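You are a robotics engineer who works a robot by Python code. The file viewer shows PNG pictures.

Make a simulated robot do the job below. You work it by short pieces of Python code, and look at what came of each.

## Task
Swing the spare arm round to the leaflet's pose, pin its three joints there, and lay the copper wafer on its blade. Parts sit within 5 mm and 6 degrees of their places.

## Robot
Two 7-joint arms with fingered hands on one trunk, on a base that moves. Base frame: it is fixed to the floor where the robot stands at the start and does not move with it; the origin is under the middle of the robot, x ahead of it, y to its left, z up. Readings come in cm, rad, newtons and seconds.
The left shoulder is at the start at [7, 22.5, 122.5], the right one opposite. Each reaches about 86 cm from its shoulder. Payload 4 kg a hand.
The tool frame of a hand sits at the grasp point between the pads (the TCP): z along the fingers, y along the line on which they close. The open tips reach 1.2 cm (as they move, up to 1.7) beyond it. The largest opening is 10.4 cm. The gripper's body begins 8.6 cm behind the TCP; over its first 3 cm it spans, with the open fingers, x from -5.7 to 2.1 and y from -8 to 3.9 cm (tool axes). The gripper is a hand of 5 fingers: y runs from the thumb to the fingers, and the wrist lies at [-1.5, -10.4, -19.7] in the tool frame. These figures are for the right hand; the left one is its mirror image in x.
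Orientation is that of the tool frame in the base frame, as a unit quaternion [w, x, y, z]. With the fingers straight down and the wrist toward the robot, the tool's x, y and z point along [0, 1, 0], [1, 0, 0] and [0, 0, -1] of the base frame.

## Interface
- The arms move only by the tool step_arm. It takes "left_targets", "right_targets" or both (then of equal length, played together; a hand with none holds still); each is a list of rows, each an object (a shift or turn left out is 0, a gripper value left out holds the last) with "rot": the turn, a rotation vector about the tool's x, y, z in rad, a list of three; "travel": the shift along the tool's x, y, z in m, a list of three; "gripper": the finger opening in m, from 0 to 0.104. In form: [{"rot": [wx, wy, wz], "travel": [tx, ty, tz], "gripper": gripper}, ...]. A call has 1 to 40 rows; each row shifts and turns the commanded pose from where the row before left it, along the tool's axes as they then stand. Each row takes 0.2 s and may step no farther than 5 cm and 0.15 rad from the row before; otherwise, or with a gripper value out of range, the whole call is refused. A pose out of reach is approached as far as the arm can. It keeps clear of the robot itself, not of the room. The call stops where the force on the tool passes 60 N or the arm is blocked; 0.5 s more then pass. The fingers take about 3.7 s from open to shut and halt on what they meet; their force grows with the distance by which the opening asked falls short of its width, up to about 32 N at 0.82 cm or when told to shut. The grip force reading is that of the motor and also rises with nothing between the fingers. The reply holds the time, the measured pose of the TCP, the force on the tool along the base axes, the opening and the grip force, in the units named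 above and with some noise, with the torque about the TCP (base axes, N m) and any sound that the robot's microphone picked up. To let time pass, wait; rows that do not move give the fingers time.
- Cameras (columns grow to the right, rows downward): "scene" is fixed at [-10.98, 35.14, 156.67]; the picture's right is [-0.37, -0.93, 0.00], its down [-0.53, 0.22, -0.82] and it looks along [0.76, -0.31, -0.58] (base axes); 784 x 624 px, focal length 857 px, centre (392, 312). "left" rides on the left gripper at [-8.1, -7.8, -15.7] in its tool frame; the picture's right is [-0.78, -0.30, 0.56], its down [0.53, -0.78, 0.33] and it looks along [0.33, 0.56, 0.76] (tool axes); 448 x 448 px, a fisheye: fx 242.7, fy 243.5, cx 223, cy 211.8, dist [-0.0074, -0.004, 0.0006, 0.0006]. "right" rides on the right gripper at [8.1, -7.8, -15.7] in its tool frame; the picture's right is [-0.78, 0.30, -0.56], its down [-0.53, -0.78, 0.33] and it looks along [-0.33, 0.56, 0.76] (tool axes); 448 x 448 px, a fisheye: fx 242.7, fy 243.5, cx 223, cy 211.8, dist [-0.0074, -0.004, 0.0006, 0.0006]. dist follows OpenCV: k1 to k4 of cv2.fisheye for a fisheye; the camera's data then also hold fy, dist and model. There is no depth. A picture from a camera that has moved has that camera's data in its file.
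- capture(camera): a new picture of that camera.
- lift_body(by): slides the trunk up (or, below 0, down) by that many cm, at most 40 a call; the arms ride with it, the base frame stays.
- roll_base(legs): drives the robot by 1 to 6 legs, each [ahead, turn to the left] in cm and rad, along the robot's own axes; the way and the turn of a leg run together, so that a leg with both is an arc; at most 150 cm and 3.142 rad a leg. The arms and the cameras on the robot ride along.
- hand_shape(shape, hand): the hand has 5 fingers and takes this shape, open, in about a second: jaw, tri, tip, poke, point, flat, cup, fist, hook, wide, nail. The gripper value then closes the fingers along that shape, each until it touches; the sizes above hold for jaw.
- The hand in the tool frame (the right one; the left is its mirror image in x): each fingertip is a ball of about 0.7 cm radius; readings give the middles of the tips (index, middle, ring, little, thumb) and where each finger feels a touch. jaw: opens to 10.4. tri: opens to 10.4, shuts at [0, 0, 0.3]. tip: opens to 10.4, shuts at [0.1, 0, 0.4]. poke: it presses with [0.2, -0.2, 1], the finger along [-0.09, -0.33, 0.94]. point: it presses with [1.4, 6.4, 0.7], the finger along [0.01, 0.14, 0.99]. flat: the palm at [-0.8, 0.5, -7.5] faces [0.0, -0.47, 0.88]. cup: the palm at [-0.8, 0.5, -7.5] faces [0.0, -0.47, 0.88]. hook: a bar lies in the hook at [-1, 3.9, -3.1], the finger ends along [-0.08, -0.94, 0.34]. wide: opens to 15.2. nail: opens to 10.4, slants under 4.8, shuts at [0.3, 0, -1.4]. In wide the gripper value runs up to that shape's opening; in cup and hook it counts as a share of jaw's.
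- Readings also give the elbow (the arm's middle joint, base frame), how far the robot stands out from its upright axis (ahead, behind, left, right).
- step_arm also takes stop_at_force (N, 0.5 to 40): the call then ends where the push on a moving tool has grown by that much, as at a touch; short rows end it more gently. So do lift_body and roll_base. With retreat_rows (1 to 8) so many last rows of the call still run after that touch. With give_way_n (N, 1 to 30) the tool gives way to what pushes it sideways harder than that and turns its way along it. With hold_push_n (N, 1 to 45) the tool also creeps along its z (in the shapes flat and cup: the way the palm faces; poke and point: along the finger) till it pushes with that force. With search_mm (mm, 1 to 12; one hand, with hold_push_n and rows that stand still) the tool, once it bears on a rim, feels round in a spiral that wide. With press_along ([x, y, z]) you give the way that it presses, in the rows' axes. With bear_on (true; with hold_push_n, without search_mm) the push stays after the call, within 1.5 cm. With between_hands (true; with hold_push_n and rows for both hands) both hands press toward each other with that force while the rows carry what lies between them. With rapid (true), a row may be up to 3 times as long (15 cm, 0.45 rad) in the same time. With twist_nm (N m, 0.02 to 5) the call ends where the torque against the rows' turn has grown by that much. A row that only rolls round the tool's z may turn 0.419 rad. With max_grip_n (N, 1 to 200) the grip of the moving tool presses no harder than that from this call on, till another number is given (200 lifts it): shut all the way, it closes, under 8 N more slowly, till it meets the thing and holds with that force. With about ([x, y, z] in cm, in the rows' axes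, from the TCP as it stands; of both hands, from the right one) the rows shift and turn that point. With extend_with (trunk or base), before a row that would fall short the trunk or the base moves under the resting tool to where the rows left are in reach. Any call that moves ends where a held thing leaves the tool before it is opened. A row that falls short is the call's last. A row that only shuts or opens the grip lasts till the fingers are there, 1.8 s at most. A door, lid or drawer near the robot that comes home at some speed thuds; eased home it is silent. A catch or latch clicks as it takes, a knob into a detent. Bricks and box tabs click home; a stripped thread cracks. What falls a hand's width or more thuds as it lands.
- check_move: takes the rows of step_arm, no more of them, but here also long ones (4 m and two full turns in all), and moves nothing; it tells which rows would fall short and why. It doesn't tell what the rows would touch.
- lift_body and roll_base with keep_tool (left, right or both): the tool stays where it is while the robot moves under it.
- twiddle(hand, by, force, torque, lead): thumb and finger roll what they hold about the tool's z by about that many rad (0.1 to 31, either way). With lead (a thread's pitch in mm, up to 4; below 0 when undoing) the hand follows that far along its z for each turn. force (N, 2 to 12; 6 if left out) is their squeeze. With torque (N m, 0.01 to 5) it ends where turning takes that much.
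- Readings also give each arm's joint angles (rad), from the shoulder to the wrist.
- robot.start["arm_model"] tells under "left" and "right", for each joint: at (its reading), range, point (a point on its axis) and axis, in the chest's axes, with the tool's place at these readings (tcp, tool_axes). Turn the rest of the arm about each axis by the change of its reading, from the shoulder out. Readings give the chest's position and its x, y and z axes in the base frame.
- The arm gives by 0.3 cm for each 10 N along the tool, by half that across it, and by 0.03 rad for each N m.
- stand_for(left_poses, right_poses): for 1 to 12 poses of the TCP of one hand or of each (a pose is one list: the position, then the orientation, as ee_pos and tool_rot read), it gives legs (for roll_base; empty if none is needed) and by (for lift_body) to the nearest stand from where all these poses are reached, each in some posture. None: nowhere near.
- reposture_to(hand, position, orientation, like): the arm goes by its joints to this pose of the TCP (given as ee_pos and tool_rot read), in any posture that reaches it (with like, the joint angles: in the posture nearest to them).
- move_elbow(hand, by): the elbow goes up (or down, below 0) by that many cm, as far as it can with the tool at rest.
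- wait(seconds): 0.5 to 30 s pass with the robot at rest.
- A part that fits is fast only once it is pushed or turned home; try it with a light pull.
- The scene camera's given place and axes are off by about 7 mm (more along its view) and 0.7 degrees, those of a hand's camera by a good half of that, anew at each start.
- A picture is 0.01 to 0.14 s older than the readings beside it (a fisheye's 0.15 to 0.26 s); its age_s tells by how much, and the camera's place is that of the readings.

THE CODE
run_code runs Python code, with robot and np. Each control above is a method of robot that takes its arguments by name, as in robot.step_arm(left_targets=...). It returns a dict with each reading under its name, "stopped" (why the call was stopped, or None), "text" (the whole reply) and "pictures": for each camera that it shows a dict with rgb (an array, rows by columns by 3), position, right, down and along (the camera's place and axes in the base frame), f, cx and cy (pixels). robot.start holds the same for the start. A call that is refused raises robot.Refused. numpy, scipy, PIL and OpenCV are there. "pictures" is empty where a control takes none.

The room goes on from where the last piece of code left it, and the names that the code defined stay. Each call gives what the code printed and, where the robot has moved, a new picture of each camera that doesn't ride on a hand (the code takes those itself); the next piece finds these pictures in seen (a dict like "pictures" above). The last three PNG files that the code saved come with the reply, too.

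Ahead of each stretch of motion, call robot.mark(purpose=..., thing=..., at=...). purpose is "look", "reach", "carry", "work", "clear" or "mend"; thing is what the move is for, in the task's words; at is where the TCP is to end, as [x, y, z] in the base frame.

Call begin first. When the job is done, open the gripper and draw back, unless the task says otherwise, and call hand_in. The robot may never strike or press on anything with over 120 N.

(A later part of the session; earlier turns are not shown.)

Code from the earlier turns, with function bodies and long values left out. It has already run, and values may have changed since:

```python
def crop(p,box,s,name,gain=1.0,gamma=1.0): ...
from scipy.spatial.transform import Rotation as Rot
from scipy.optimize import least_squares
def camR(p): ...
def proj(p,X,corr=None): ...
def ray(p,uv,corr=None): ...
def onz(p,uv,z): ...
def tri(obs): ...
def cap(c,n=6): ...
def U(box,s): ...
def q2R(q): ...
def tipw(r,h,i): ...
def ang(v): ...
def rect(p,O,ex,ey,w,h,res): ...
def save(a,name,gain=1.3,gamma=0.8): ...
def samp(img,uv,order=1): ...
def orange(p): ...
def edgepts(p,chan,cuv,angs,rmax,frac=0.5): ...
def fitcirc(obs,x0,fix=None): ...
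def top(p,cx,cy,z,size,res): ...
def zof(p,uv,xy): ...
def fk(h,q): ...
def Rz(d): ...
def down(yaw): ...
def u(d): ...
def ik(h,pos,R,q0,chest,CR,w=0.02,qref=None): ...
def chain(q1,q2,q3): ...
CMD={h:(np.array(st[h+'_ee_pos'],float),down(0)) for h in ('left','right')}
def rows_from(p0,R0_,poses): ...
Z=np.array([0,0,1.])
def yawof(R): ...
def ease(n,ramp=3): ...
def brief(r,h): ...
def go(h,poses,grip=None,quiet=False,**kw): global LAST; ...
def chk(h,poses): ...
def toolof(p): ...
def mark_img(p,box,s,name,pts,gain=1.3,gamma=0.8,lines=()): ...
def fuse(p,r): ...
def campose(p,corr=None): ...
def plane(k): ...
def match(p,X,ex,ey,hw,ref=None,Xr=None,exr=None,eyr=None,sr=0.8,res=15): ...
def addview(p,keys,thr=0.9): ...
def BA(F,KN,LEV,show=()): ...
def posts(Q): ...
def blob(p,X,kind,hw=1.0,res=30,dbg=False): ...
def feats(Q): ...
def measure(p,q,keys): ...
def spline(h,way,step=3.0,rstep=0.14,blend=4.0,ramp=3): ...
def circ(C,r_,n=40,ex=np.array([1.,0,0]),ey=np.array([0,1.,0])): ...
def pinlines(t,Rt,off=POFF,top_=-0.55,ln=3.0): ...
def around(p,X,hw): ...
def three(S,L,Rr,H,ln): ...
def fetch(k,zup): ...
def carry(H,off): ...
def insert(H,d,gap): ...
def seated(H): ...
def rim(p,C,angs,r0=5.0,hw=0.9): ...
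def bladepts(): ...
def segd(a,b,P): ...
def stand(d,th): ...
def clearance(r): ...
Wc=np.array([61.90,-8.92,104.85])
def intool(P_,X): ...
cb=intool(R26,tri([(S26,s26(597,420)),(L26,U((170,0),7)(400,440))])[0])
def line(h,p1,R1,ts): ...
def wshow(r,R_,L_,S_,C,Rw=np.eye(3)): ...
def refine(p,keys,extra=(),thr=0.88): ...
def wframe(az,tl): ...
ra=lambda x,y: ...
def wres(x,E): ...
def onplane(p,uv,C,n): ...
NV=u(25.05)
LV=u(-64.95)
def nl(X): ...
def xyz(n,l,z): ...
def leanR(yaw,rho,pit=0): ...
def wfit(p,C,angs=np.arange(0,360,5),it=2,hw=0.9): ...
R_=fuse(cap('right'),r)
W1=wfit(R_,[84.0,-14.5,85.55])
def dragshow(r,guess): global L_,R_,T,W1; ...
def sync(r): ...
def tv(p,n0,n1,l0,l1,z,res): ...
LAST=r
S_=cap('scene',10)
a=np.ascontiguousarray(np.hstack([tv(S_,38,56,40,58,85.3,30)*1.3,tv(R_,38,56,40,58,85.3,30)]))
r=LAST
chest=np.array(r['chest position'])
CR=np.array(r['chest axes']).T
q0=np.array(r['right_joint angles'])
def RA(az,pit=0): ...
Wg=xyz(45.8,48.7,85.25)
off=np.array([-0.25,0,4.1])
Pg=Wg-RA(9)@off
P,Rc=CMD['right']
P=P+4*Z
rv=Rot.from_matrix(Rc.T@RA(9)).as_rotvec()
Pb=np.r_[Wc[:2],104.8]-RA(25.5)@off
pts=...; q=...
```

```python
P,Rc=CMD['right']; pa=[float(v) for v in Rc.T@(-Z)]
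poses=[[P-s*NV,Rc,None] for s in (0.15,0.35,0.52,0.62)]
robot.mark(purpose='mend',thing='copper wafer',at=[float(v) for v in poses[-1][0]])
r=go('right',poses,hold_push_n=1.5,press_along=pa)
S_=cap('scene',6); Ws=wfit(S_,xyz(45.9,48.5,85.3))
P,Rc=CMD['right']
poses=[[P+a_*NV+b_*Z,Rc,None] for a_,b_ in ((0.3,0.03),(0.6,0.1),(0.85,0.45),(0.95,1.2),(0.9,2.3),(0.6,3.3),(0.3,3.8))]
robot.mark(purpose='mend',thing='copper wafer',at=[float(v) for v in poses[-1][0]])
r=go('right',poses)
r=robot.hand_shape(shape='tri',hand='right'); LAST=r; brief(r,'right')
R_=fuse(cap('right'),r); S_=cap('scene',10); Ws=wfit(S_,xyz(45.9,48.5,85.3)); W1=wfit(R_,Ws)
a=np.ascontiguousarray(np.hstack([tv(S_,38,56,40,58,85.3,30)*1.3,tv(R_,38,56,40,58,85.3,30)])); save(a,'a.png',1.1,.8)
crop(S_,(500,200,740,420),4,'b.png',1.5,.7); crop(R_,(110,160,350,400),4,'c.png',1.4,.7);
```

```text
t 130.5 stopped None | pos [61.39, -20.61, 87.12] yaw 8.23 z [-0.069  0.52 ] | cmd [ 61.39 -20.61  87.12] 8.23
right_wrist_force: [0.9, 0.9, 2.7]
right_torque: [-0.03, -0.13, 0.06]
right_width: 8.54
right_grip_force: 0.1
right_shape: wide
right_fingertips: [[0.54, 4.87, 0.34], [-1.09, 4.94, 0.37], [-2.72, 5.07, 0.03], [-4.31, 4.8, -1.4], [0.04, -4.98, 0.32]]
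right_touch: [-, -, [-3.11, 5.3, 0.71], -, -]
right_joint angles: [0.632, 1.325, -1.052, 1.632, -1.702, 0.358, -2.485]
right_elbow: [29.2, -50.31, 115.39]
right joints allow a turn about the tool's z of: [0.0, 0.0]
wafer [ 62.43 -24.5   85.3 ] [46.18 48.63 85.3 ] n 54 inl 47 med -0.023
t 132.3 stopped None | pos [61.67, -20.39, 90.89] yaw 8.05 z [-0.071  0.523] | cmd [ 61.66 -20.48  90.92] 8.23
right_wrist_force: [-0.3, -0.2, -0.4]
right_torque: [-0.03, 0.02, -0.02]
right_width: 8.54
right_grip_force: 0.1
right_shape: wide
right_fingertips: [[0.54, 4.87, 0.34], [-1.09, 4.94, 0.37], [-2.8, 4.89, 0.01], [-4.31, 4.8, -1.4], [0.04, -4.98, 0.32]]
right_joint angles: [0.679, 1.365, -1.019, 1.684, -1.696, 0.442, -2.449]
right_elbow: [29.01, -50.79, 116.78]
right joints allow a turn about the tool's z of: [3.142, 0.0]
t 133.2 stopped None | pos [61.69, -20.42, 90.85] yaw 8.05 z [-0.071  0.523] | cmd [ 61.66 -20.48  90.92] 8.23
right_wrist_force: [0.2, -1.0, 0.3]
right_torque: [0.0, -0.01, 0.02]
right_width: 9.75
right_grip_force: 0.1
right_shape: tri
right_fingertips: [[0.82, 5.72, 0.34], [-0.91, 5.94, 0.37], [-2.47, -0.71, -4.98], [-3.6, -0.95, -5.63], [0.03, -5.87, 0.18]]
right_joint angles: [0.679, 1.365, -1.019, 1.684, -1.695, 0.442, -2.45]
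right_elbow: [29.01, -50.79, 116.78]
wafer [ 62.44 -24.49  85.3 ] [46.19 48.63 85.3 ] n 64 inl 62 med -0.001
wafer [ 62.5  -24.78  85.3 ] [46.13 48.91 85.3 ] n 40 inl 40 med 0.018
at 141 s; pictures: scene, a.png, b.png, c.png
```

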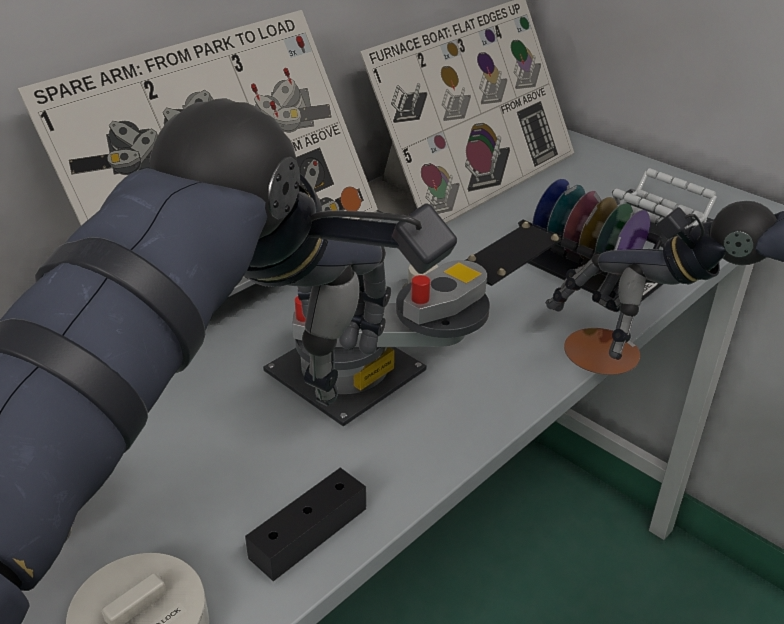

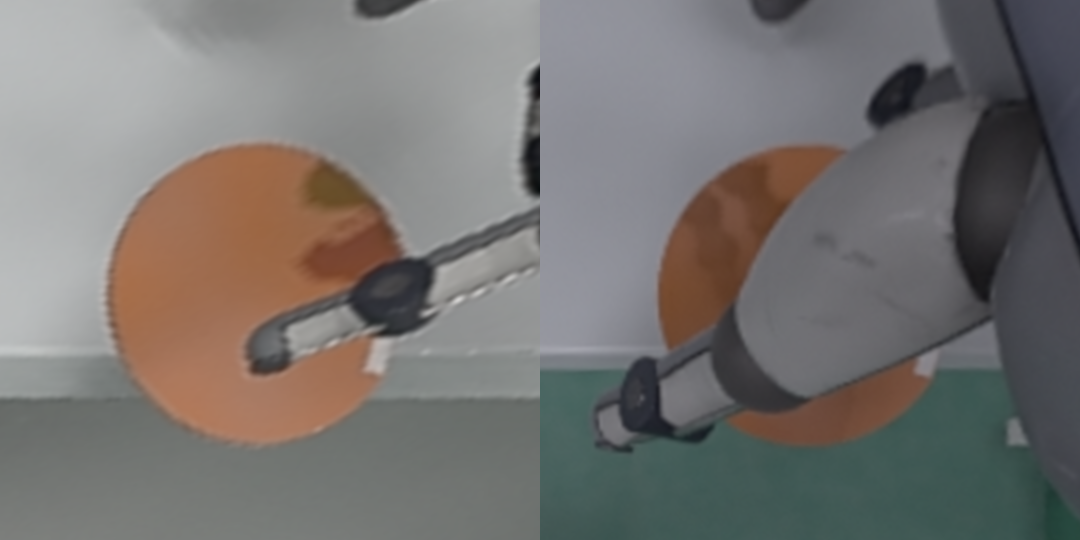

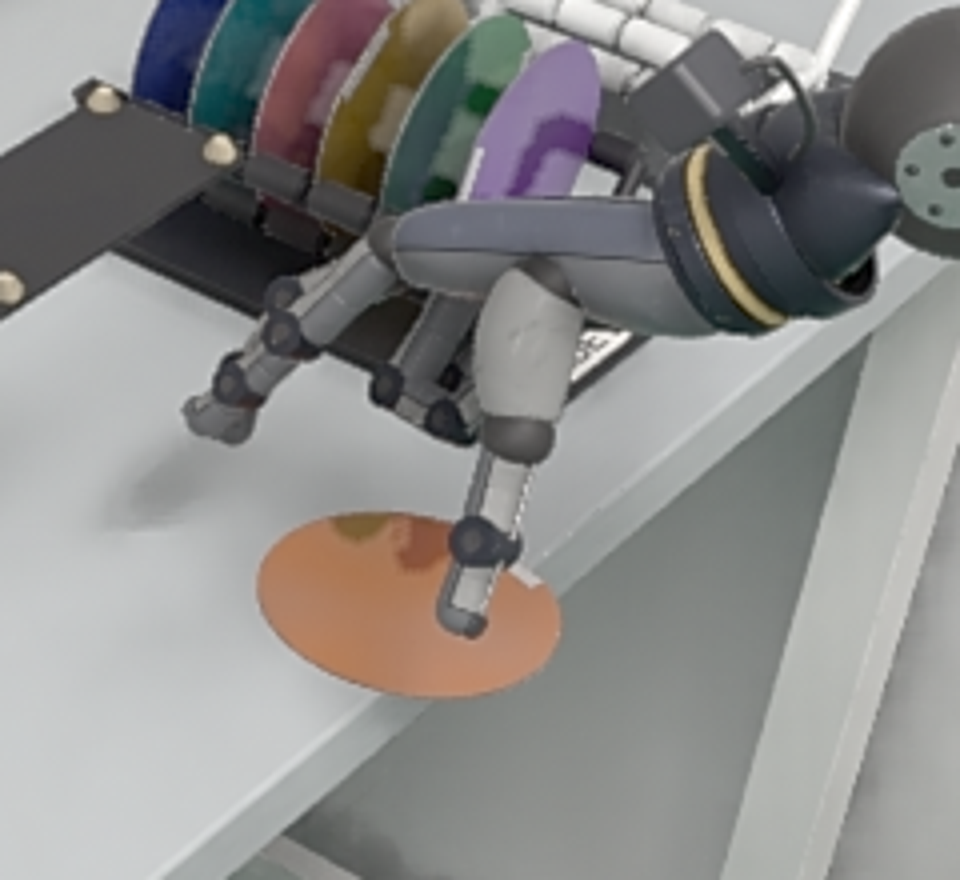

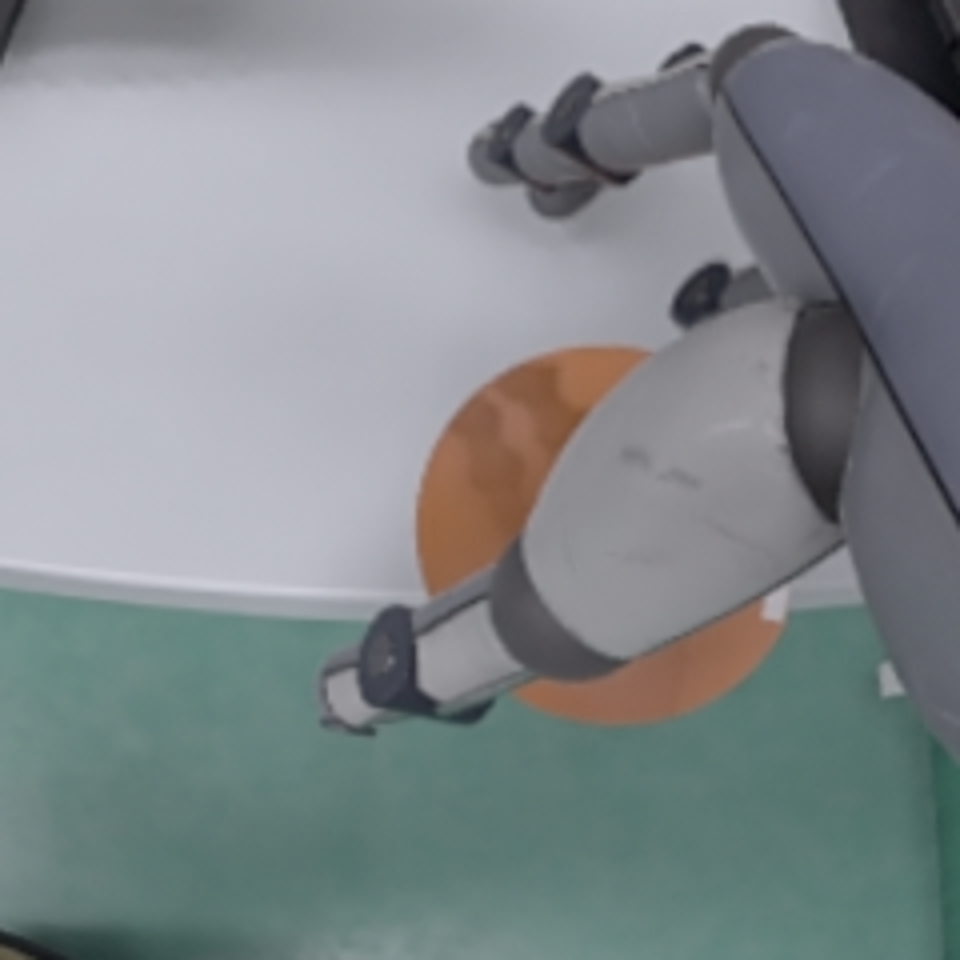

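```python
Wg=xyz(46.17,48.75,85.25); az=12; off=np.array([0,0,4.1]); Rg=RA(az); Pg=Wg-Rg@off
P,Rc=CMD['right']; Ppre=Pg-3.6*u(az)
rv=Rot.from_matrix(Rc.T@Rg).as_rotvec()
def bez(C,t):
    C=[np.array(c,float) for c in C]
    while len(C)>1: C=[a+(b-a)*t for a,b in zip(C[:-1],C[1:])]
    return C[0]
ctrl=[P,P-6*NV+1.5*Z,Ppre+4.5*Z-2*NV,Ppre]
ts=ease(24,3); poses=[[bez(ctrl,t),Rc@Rot.from_rotvec(rv*t).as_matrix(),None] for t in ts]
def handpts(w): 
    y=w/2+.7; return np.array([[.8,y,.4],[-.9,y,.4],[0,-y,.3],[.8,y*.7+2.2,-2.2],[-.9,y*.7+2.2,-2.2],[-.9,y*.45+3.3,-4.5],[0,-y*.8-1,-2.5],[-2.8,3.3,-3],[-4.8,3,-3.5],[-2.7,.5,-2.2],[-4.5,0,-3]])
def clr(X):
    q_=nl(X); dt=np.hypot(np.maximum(44.15-q_[:,0],0),np.maximum(q_[:,2]-85.15,0))
    dw=np.hypot(np.maximum(np.linalg.norm((X-Wg)[:,:2],axis=1)-5,0),X[:,2]-Wg[2]); return (dt.min()-.85).round(1),(dw.min()-.85).round(1)
for i,(p_,R,_) in enumerate(poses):
    w=max(3.2,9.75-i*0.2*2.6)
    if i%2: print(i,nl(p_),round(w,1),clr(p_+handpts(w)@R.T))
print(np.diff(np.r_[0,ts]).max()*np.linalg.norm(rv))
Pb=np.r_[Wc[:2],104.8]-RA(27)@off
ext=[[Pg,Rg,None],[Pg+4*Z,Rg,None],[Pg+21*Z,RA(20),None],[Pb+3*Z,RA(27),None],[Pb,RA(27),None],[Pb-3.5*NV,RA(27),None]]
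print(robot.check_move(right_targets=rows_from(P,Rc,poses+ext))['text'])
```

```text
1 [46.52 44.67 91.07] 9.2 (np.float64(4.1), np.float64(4.0))
3 [45.   44.77 91.29] 8.2 (np.float64(3.9), np.float64(3.8))
5 [43.5  44.95 91.33] 7.2 (np.float64(3.5), np.float64(2.9))
7 [42.14 45.21 91.17] 6.1 (np.float64(3.0), np.float64(2.2))
9 [40.94 45.51 90.84] 5.1 (np.float64(2.9), np.float64(2.4))
11 [39.93 45.84 90.34] 4.0 (np.float64(3.5), np.float64(1.9))
13 [39.12 46.16 89.67] 3.2 (np.float64(4.1), np.float64(1.9))
15 [38.55 46.47 88.87] 3.2 (np.float64(4.3), np.float64(1.8))
17 [38.24 46.72 87.93] 3.2 (np.float64(4.4), np.float64(1.5))
19 [38.21 46.91 86.86] 3.2 (np.float64(4.6), np.float64(1.7))
21 [38.47 47.   85.75] 3.2 (np.float64(4.3), np.float64(2.2))
23 [38.67 47.01 85.25] 3.2 (np.float64(4.0), np.float64(2.4))
0.1266148756617425
every row is in reach
right fingertips at the last pose, as now bent (base frame): [[55.7, -12.8, 99.2], [55.0, -11.2, 99.0], [49.1, -12.4, 105.7], [47.9, -11.8, 105.7], [55.2, -12.1, 110.8]]
at 143 s; pictures: scene
```

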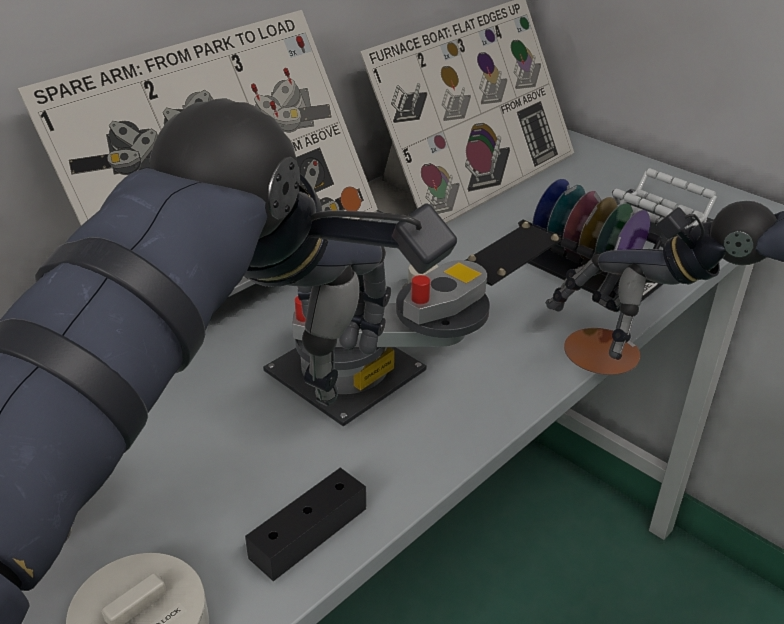

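```python
Ppre=Pg-4.0*u(az)
ctrl=[P,P-7*NV+3*Z,Ppre+5.5*Z-3.2*NV,Ppre]
poses=[[bez(ctrl,t),Rc@Rot.from_rotvec(rv*t).as_matrix(),None] for t in ts]
print([float(clr(p_+handpts(max(3.2,9.75-i*0.2*2.4))@R.T)[1]) for i,(p_,R,_) in enumerate(poses)])
robot.mark(purpose='reach',thing='copper wafer',at=[float(v) for v in Pg])
r=go('right',poses+[poses[-1]]*2,grip=3.2)
R_=fuse(cap('right'),r); L_=fuse(cap('left'),r); S_=cap('scene',8)
T=[tipw(r,'right',i) for i in range(5)]
Ws=wfit(S_,Wg); W1=wfit(R_,Wg); Wl=wfit(L_,Wg)
mark_img(R_,(110,140,350,380),4,'a.png',T,1.4,.7,lines=[circ(Wg,5)])
mark_img(L_,around(L_,Wg-4*NV,50),9,'b.png',T,1.3,.7,lines=[circ(Wg,5)])
mark_img(S_,around(S_,Wg-4*NV,90),5,'c.png',T,1.5,.7,lines=[circ(Wg,5)])
```

```text
[4.2, 4.2, 4.3, 4.3, 4.1, 3.6, 3.4, 3.4, 3.5, 3.3, 3.0, 2.9, 3.0, 3.1, 3.1, 3.0, 2.8, 2.6, 2.5, 2.4, 2.4, 2.5, 2.7, 2.7]
t 150.2 stopped None | pos [54.51, -26.31, 85.35] yaw 107.25 z [0.979 0.206] | cmd [ 54.55 -26.3   85.25] 163.25
right_wrist_force: [-0.3, -1.2, -0.7]
right_mean force: [0.14, 0.35, -0.25]
right_torque: [0.01, -0.03, 0.02]
right_width: 3.04
right_grip_force: 0.1
right_shape: tri
right_fingertips: [[0.8, 2.26, 0.36], [-0.9, 2.31, 0.43], [-2.51, -0.68, -5.51], [-3.55, -0.79, -6.23], [-0.06, -2.36, 0.28]]
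right_joint angles: [-0.332, 0.096, 0.412, 2.07, -2.787, 0.874, -0.157]
right_elbow: [4.2, -31.07, 90.93]
right joints allow a turn about the tool's z of: [3.316, 0.0]
wafer [ 62.48 -24.53  85.25] [46.21 48.68 85.25] n 72 inl 64 med -0.018
wafer [ 62.31 -24.69  85.25] [45.99 48.75 85.25] n 53 inl 45 med 0.034
wafer [ 62.32 -24.53  85.25] [46.07 48.61 85.25] n 72 inl 64 med -0.031
at 150 s; pictures: scene, a.png, b.png, c.png
```

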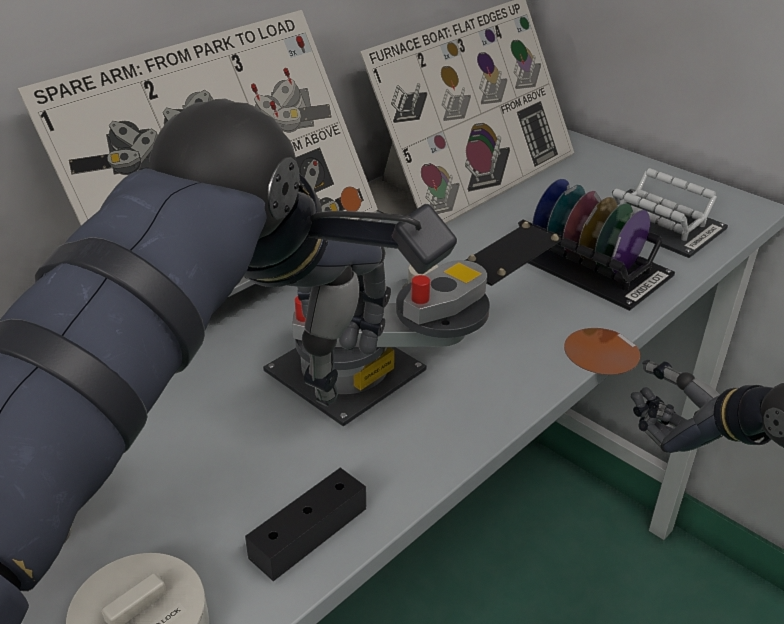

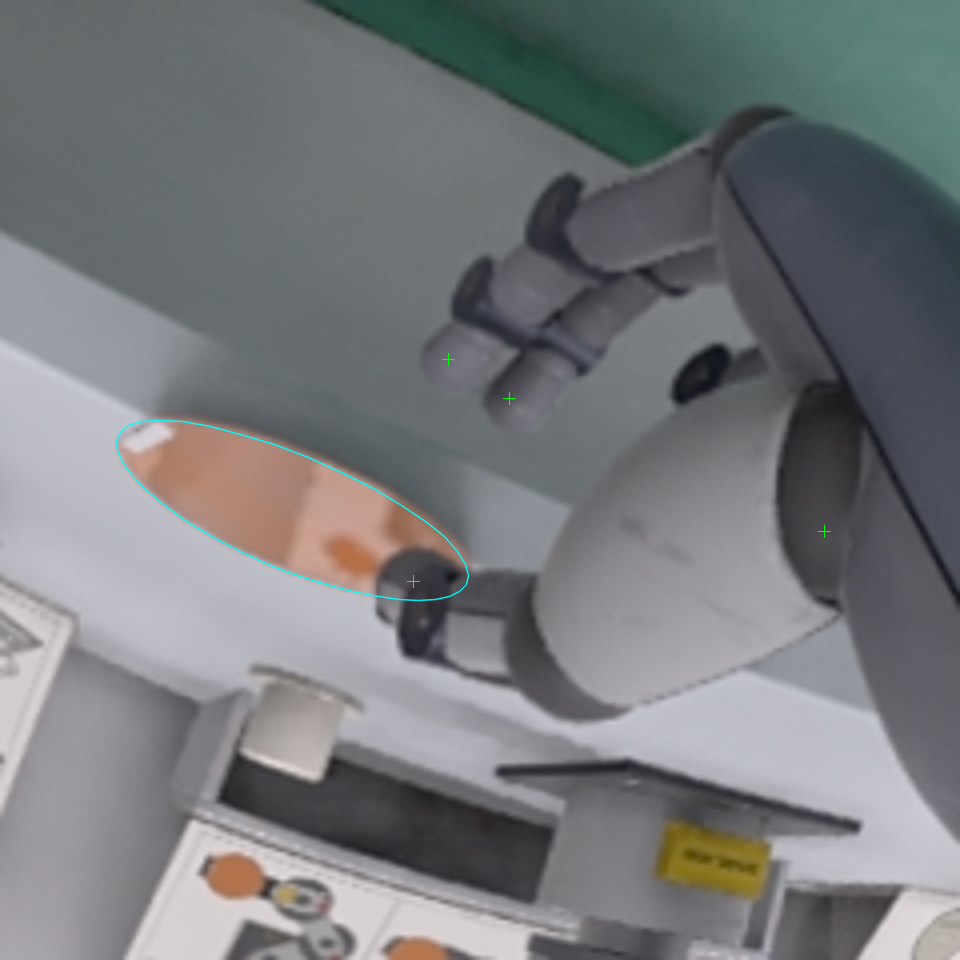

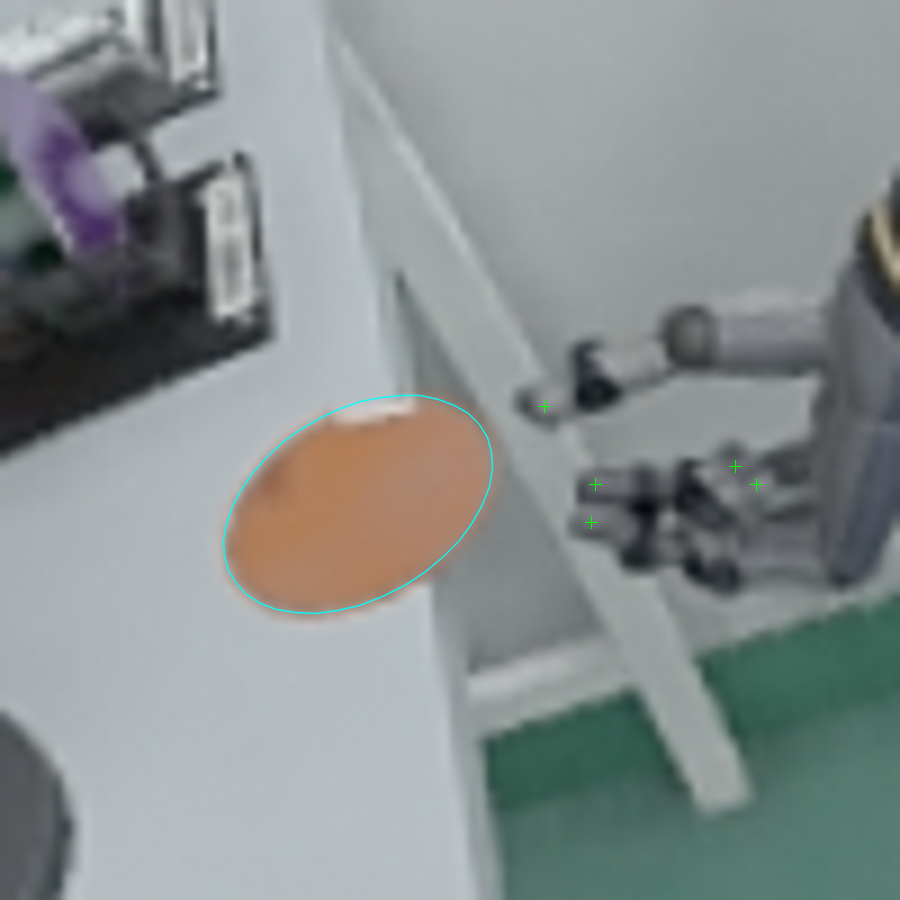

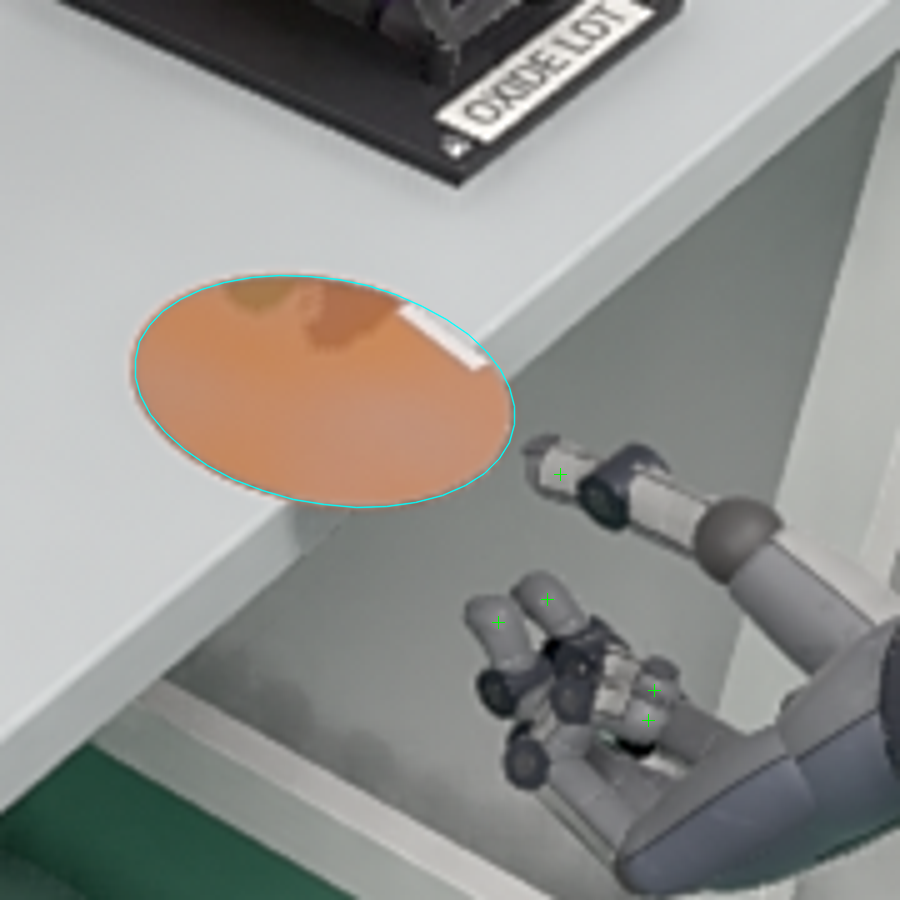

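```python
def wR(tl): return Rot.from_rotvec([tl[0],tl[1],0]).as_matrix()
def rimpx(p,C,Rw,angs,hwpx=4.0):
    ch=orange(p); out=[]
    for t in angs:
        X=C+5*Rw@u(t); a_=proj(p,np.array([X,C+5*Rw@u(t+1),C]))
        tg=a_[1]-a_[0]; n=np.array([tg[1],-tg[0]]); n/=np.linalg.norm(n)
        if n@(a_[0]-a_[2])<0: n=-n
        s=np.arange(-hwpx,hwpx,0.05); uv=a_[0]+s[:,None]*n; v=samp(ch,uv,3)
        if v[:10].mean()-v[-10:].mean()<22: continue
        i=np.argmax(v<(v[:10].mean()+v[-10:].mean())/2); out.append(uv[i])
    return np.array(out)
from scipy.spatial import cKDTree
def pxres(p,E,C,Rw,rad=5.0):
    uv=proj(p,circ(C,rad,361,Rw[:,0],Rw[:,1])); i=cKDTree(uv[:-1]).query(E)[1]
    tg=uv[i+1]-uv[i]; n=np.stack([tg[:,1],-tg[:,0]],1); n/=np.linalg.norm(n,axis=1)[:,None]
    return ((E-uv[i])*n).sum(1)
def wfit3(ps,C,tl=(0,0),flat=None,free_tilt=True,it=2,hw=(5,3.5),zfix=None):
    x=np.r_[C,tl].astype(float)
    angs=[t for t in np.arange(0,360,4) if flat is None or abs((t-flat+180)%360-180)>26]
    for k in range(it):
        Es=[rimpx(p,x[:3],wR(x[3:]),angs,hw[min(k,len(hw)-1)]) for p in ps]
        def f(x): return np.r_[np.concatenate([pxres(p,E,x[:3],wR(x[3:])) for p,E in zip(ps,Es) if len(E)]),(x[3:]-tl)*(0.5 if free_tilt else 1e3),0 if zfix is None else (x[2]-zfix)*100]
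        s=least_squares(f,x,loss='soft_l1',f_scale=0.3); s=least_squares(f,s.x,loss='cauchy',f_scale=0.4); x=s.x
    n_=wR(x[3:])[:,2]
    print([p['name'] for p in ps],'C',x[:3].round(2),nl(x[:3]),'rise toward N,L deg',(-np.degrees(n_@NV)).round(1),(-np.degrees(n_@LV)).round(1),'n',[len(E) for E in Es],'medabs',np.median(np.abs(s.fun)).round(2)); return x
for ps in ([R_],[L_],[S_],[R_,L_],[R_,S_],[R_,L_,S_]): x=wfit3(ps,Wg,flat=-80,free_tilt=False)
wfit3([R_,L_,S_],Wg,flat=-80)
def flatview(p,C,Rw,fa,res=50):
    ex=Rw@u(fa-90); ey=-Rw@u(fa); return rect(p,C-3*ex-5.6*ey,ex,ey,6,2.5,res)
def flataz(p,C,Rw,fa):
    ch=orange(p); g=np.arange(-2.6,2.6,.02); 
    for k in range(2):
        X=C+np.array([[rr*Rw@u(fa)+t*Rw@u(fa+90) for t in g] for rr in (4.35,4.45)]); 
        a=np.arange(-30,30,.25); X=C+4.62*np.array([Rw@u(fa+t) for t in a]); v=samp(ch,proj(p,X),3)
        hi=min(v[:12].mean(),v[-12:].mean()); lo=np.median(v[90:150]); m=np.where(v<(hi+lo)/2)[0]; fa=fa+(a[m[0]]+a[m[-1]])/2
    print(p['name'],'flat',round(fa,1),'width',a[m[-1]]-a[m[0]]); return fa
for p,C in ((S_,Ws),(L_,Wl),(R_,W1)): flataz(p,C,np.eye(3),-80)
save(np.vstack([flatview(p,C,np.eye(3),-80,100) for p,C in ((S_,Ws),(L_,Wl),(R_,W1))]),'a.png')
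print(R_['tcp'],R_['Rt'].round(3))
```

```text
['right'] C [ 62.1  -24.78  85.32] [45.77 48.75 85.32] rise toward N,L deg -0.0 0.0 n [57] medabs 0.05
['left'] C [ 62.68 -24.94  84.77] [46.23 49.14 84.77] rise toward N,L deg -0.0 -0.0 n [77] medabs 0.04
['scene'] C [ 62.73 -24.73  85.01] [46.36 48.97 85.01] rise toward N,L deg 0.0 -0.0 n [77] medabs 0.04
['right', 'left'] C [ 62.35 -24.6   85.21] [46.07 48.68 85.21] rise toward N,L deg 0.0 0.0 n [56, 77] medabs 0.13
['right', 'scene'] C [ 62.58 -24.62  85.15] [46.27 48.8  85.15] rise toward N,L deg 0.2 0.1 n [57, 77] medabs 0.12
['right', 'left', 'scene'] C [ 62.54 -24.6   85.17] [46.24 48.77 85.17] rise toward N,L deg 0.2 0.1 n [57, 77, 77] medabs 0.19
['right', 'left', 'scene'] C [ 62.53 -24.59  85.17] [46.23 48.76 85.17] rise toward N,L deg 0.3 -0.1 n [57, 77, 77] medabs 0.15
scene flat -80.2 width 38.25
left flat -81.1 width 35.0
right flat -80.0 width 39.25
[ 54.53886426 -26.22631505  85.35328604] [[ 0.207 -0.001  0.978]
 [-0.978  0.006  0.207]
 [-0.006 -1.     0.   ]]
at 150 s; pictures: a.png
```

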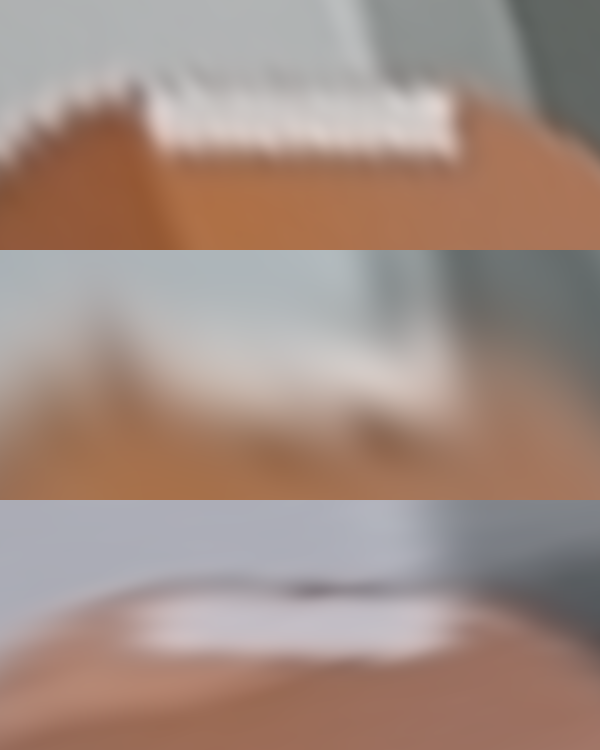

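```python
Wg=xyz(46.15,48.75,85.17); Pg=Wg-Rg@np.array([-0.05,0,4.05]); Pg[2]=85.2
poses=line('right',Pg,Rg,ease(9,2))
robot.mark(purpose='reach',thing='copper wafer',at=[float(v) for v in Pg])
r=go('right',poses+[poses[-1]],grip=1.7,stop_at_force=4,max_grip_n=7.5)
def look3(r,C,Rw=np.eye(3),show=True):
    global R_,L_,S_,T
    R_=fuse(cap('right'),r); L_=fuse(cap('left'),r); S_=cap('scene',8)
    T=[tipw(r,'right',i) for i in (0,1,4)]
    if show: show3(C,Rw)
def show3(C,Rw=np.eye(3),extra=[]):
    ln=[circ(C,5,40,Rw[:,0],Rw[:,1])]
    mark_img(R_,(110,140,350,380),4,'a.png',T+list(extra),1.4,.7,lines=ln)
    mark_img(L_,around(L_,C-3*NV,50),9,'b.png',T+list(extra),1.3,.7,lines=ln)
    mark_img(S_,around(S_,C-3*NV,90),5,'c.png',T+list(extra),1.5,.7,lines=ln)
look3(r,Wg)
x=wfit3([R_,L_,S_],Wg,flat=-80); print('in tool',R_['Rt'].T@(x[:3]-R_['tcp']))
x=wfit3([R_],Wg,flat=-80); print('in tool',R_['Rt'].T@(x[:3]-R_['tcp']))
```

```text
t 152.5 stopped None | pos [58.27, -25.43, 85.38] yaw 95.97 z [0.978 0.207] | cmd [ 58.5  -25.52  85.2 ] -103.94
right_wrist_force: [0.1, 0.0, 0.3]
right_torque: [0.0, -0.04, -0.03]
right_width: 1.79
right_grip_force: 0.0
right_shape: tri
right_fingertips: [[0.83, 1.49, 0.43], [-0.9, 1.62, 0.47], [-2.52, -0.66, -5.59], [-3.55, -0.79, -6.23], [0.11, -1.74, 0.29]]
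right_joint angles: [-0.25, 0.223, 0.321, 1.97, -2.833, 0.86, -0.016]
right_elbow: [8.39, -33.43, 91.14]
right joints allow a turn about the tool's z of: [3.491, 0.0]
['right', 'left', 'scene'] C [ 62.43 -24.52  85.28] [46.18 48.65 85.28] rise toward N,L deg 0.3 -0.2 n [51, 66, 67] medabs 0.19
in tool [-0.07816845  0.01445504  4.1809182 ]
['right'] C [ 62.4  -24.66  85.3 ] [46.09 48.77 85.3 ] rise toward N,L deg 0.2 0.3 n [52] medabs 0.1
in tool [ 0.05280817 -0.01429916  4.12167288]
at 153 s; pictures: scene, a.png, b.png, c.png
```

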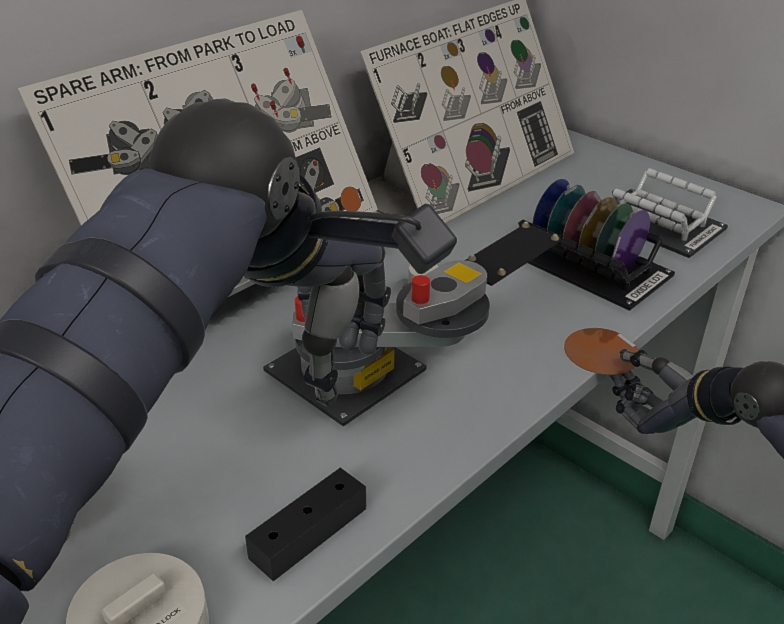

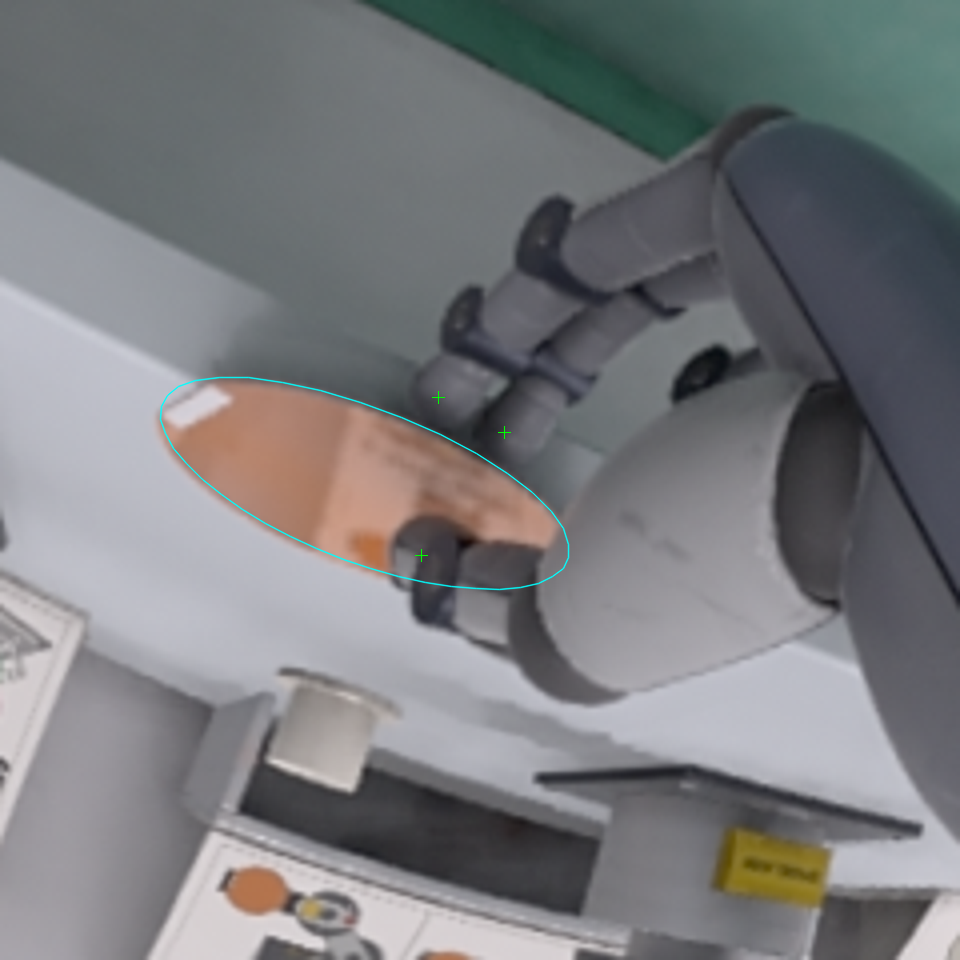

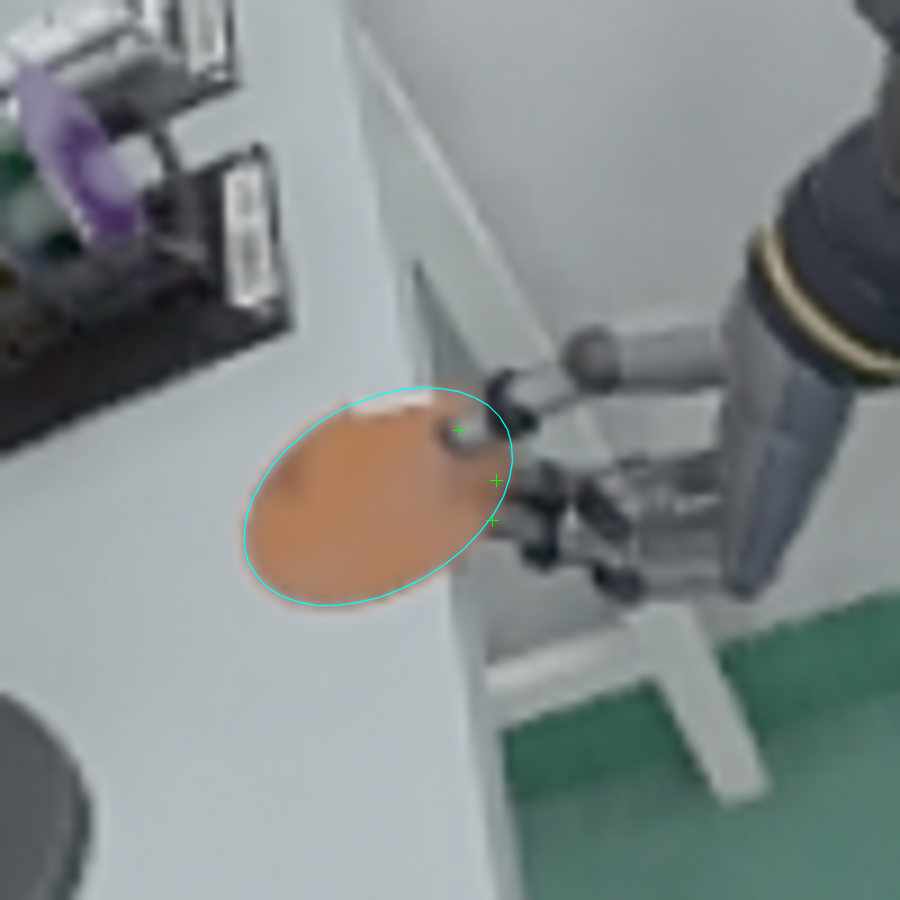

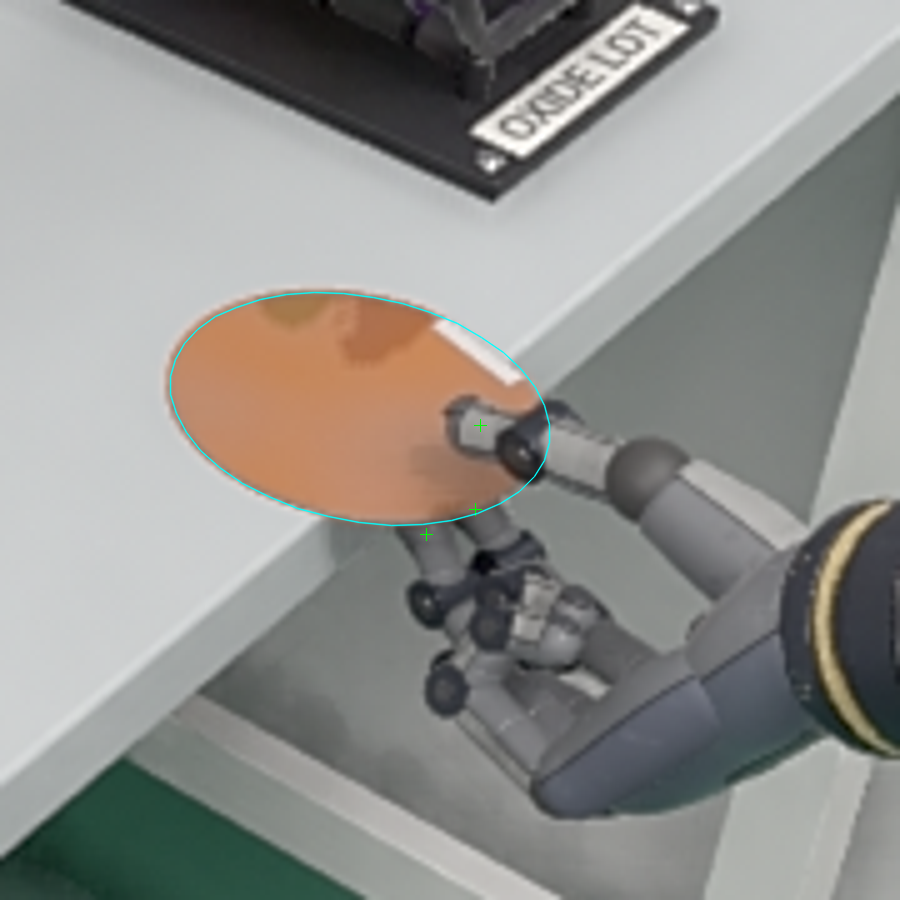

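```python
P,Rc=CMD['right']
P2=P+0.15*u(az)
r=go('right',[[P2,Rc,0.0]]+[[P2,Rc,None]]*6,max_grip_n=7.5)
look3(r,Wg)
x=wfit3([R_,L_,S_],Wg,flat=-80); print('in tool',R_['Rt'].T@(x[:3]-R_['tcp']))
x=wfit3([R_],Wg,flat=-80); print('in tool',R_['Rt'].T@(x[:3]-R_['tcp']))
```

```text
t 154.4 stopped None | pos [58.37, -25.53, 85.19] yaw 114.32 z [0.979 0.204] | cmd [ 58.65 -25.48  85.2 ] -103.94
right_wrist_force: [0.2, -0.9, -0.8]
right_mean force: [0.28, 0.03, -0.06]
right_torque: [-0.04, 0.02, -0.01]
right_width: 0.0
right_grip_force: 7.2
right_shape: tri
right_fingertips: [[0.88, 0.27, 0.33], [-0.96, 0.4, 0.36], [-2.48, -0.61, -6.04], [-3.6, -0.77, -6.72], [0.07, -0.85, 0.26]]
right_touch: [[0.86, -0.13, 0.44], [-0.93, -0.15, 0.43], -, -, [-0.03, -0.33, 0.3]]
right_joint angles: [-0.244, 0.223, 0.319, 1.967, -2.834, 0.862, -0.014]
right_elbow: [8.51, -33.11, 90.87]
right joints allow a turn about the tool's z of: [3.491, 0.0]
['right', 'left', 'scene'] C [ 62.57 -24.57  85.38] [46.28 48.76 85.38] rise toward N,L deg -0.9 0.2 n [48, 67, 66] medabs 0.25
in tool [ 3.04998867e-03 -2.07045272e-01  4.22980439e+00]
['right'] C [ 61.59 -24.95  85.74] [45.23 48.68 85.74] rise toward N,L deg -1.8 0.4 n [47] medabs 0.09
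in tool [ 0.16540575 -0.57060792  3.19091643]
at 154 s; pictures: scene, a.png, b.png, c.png
```

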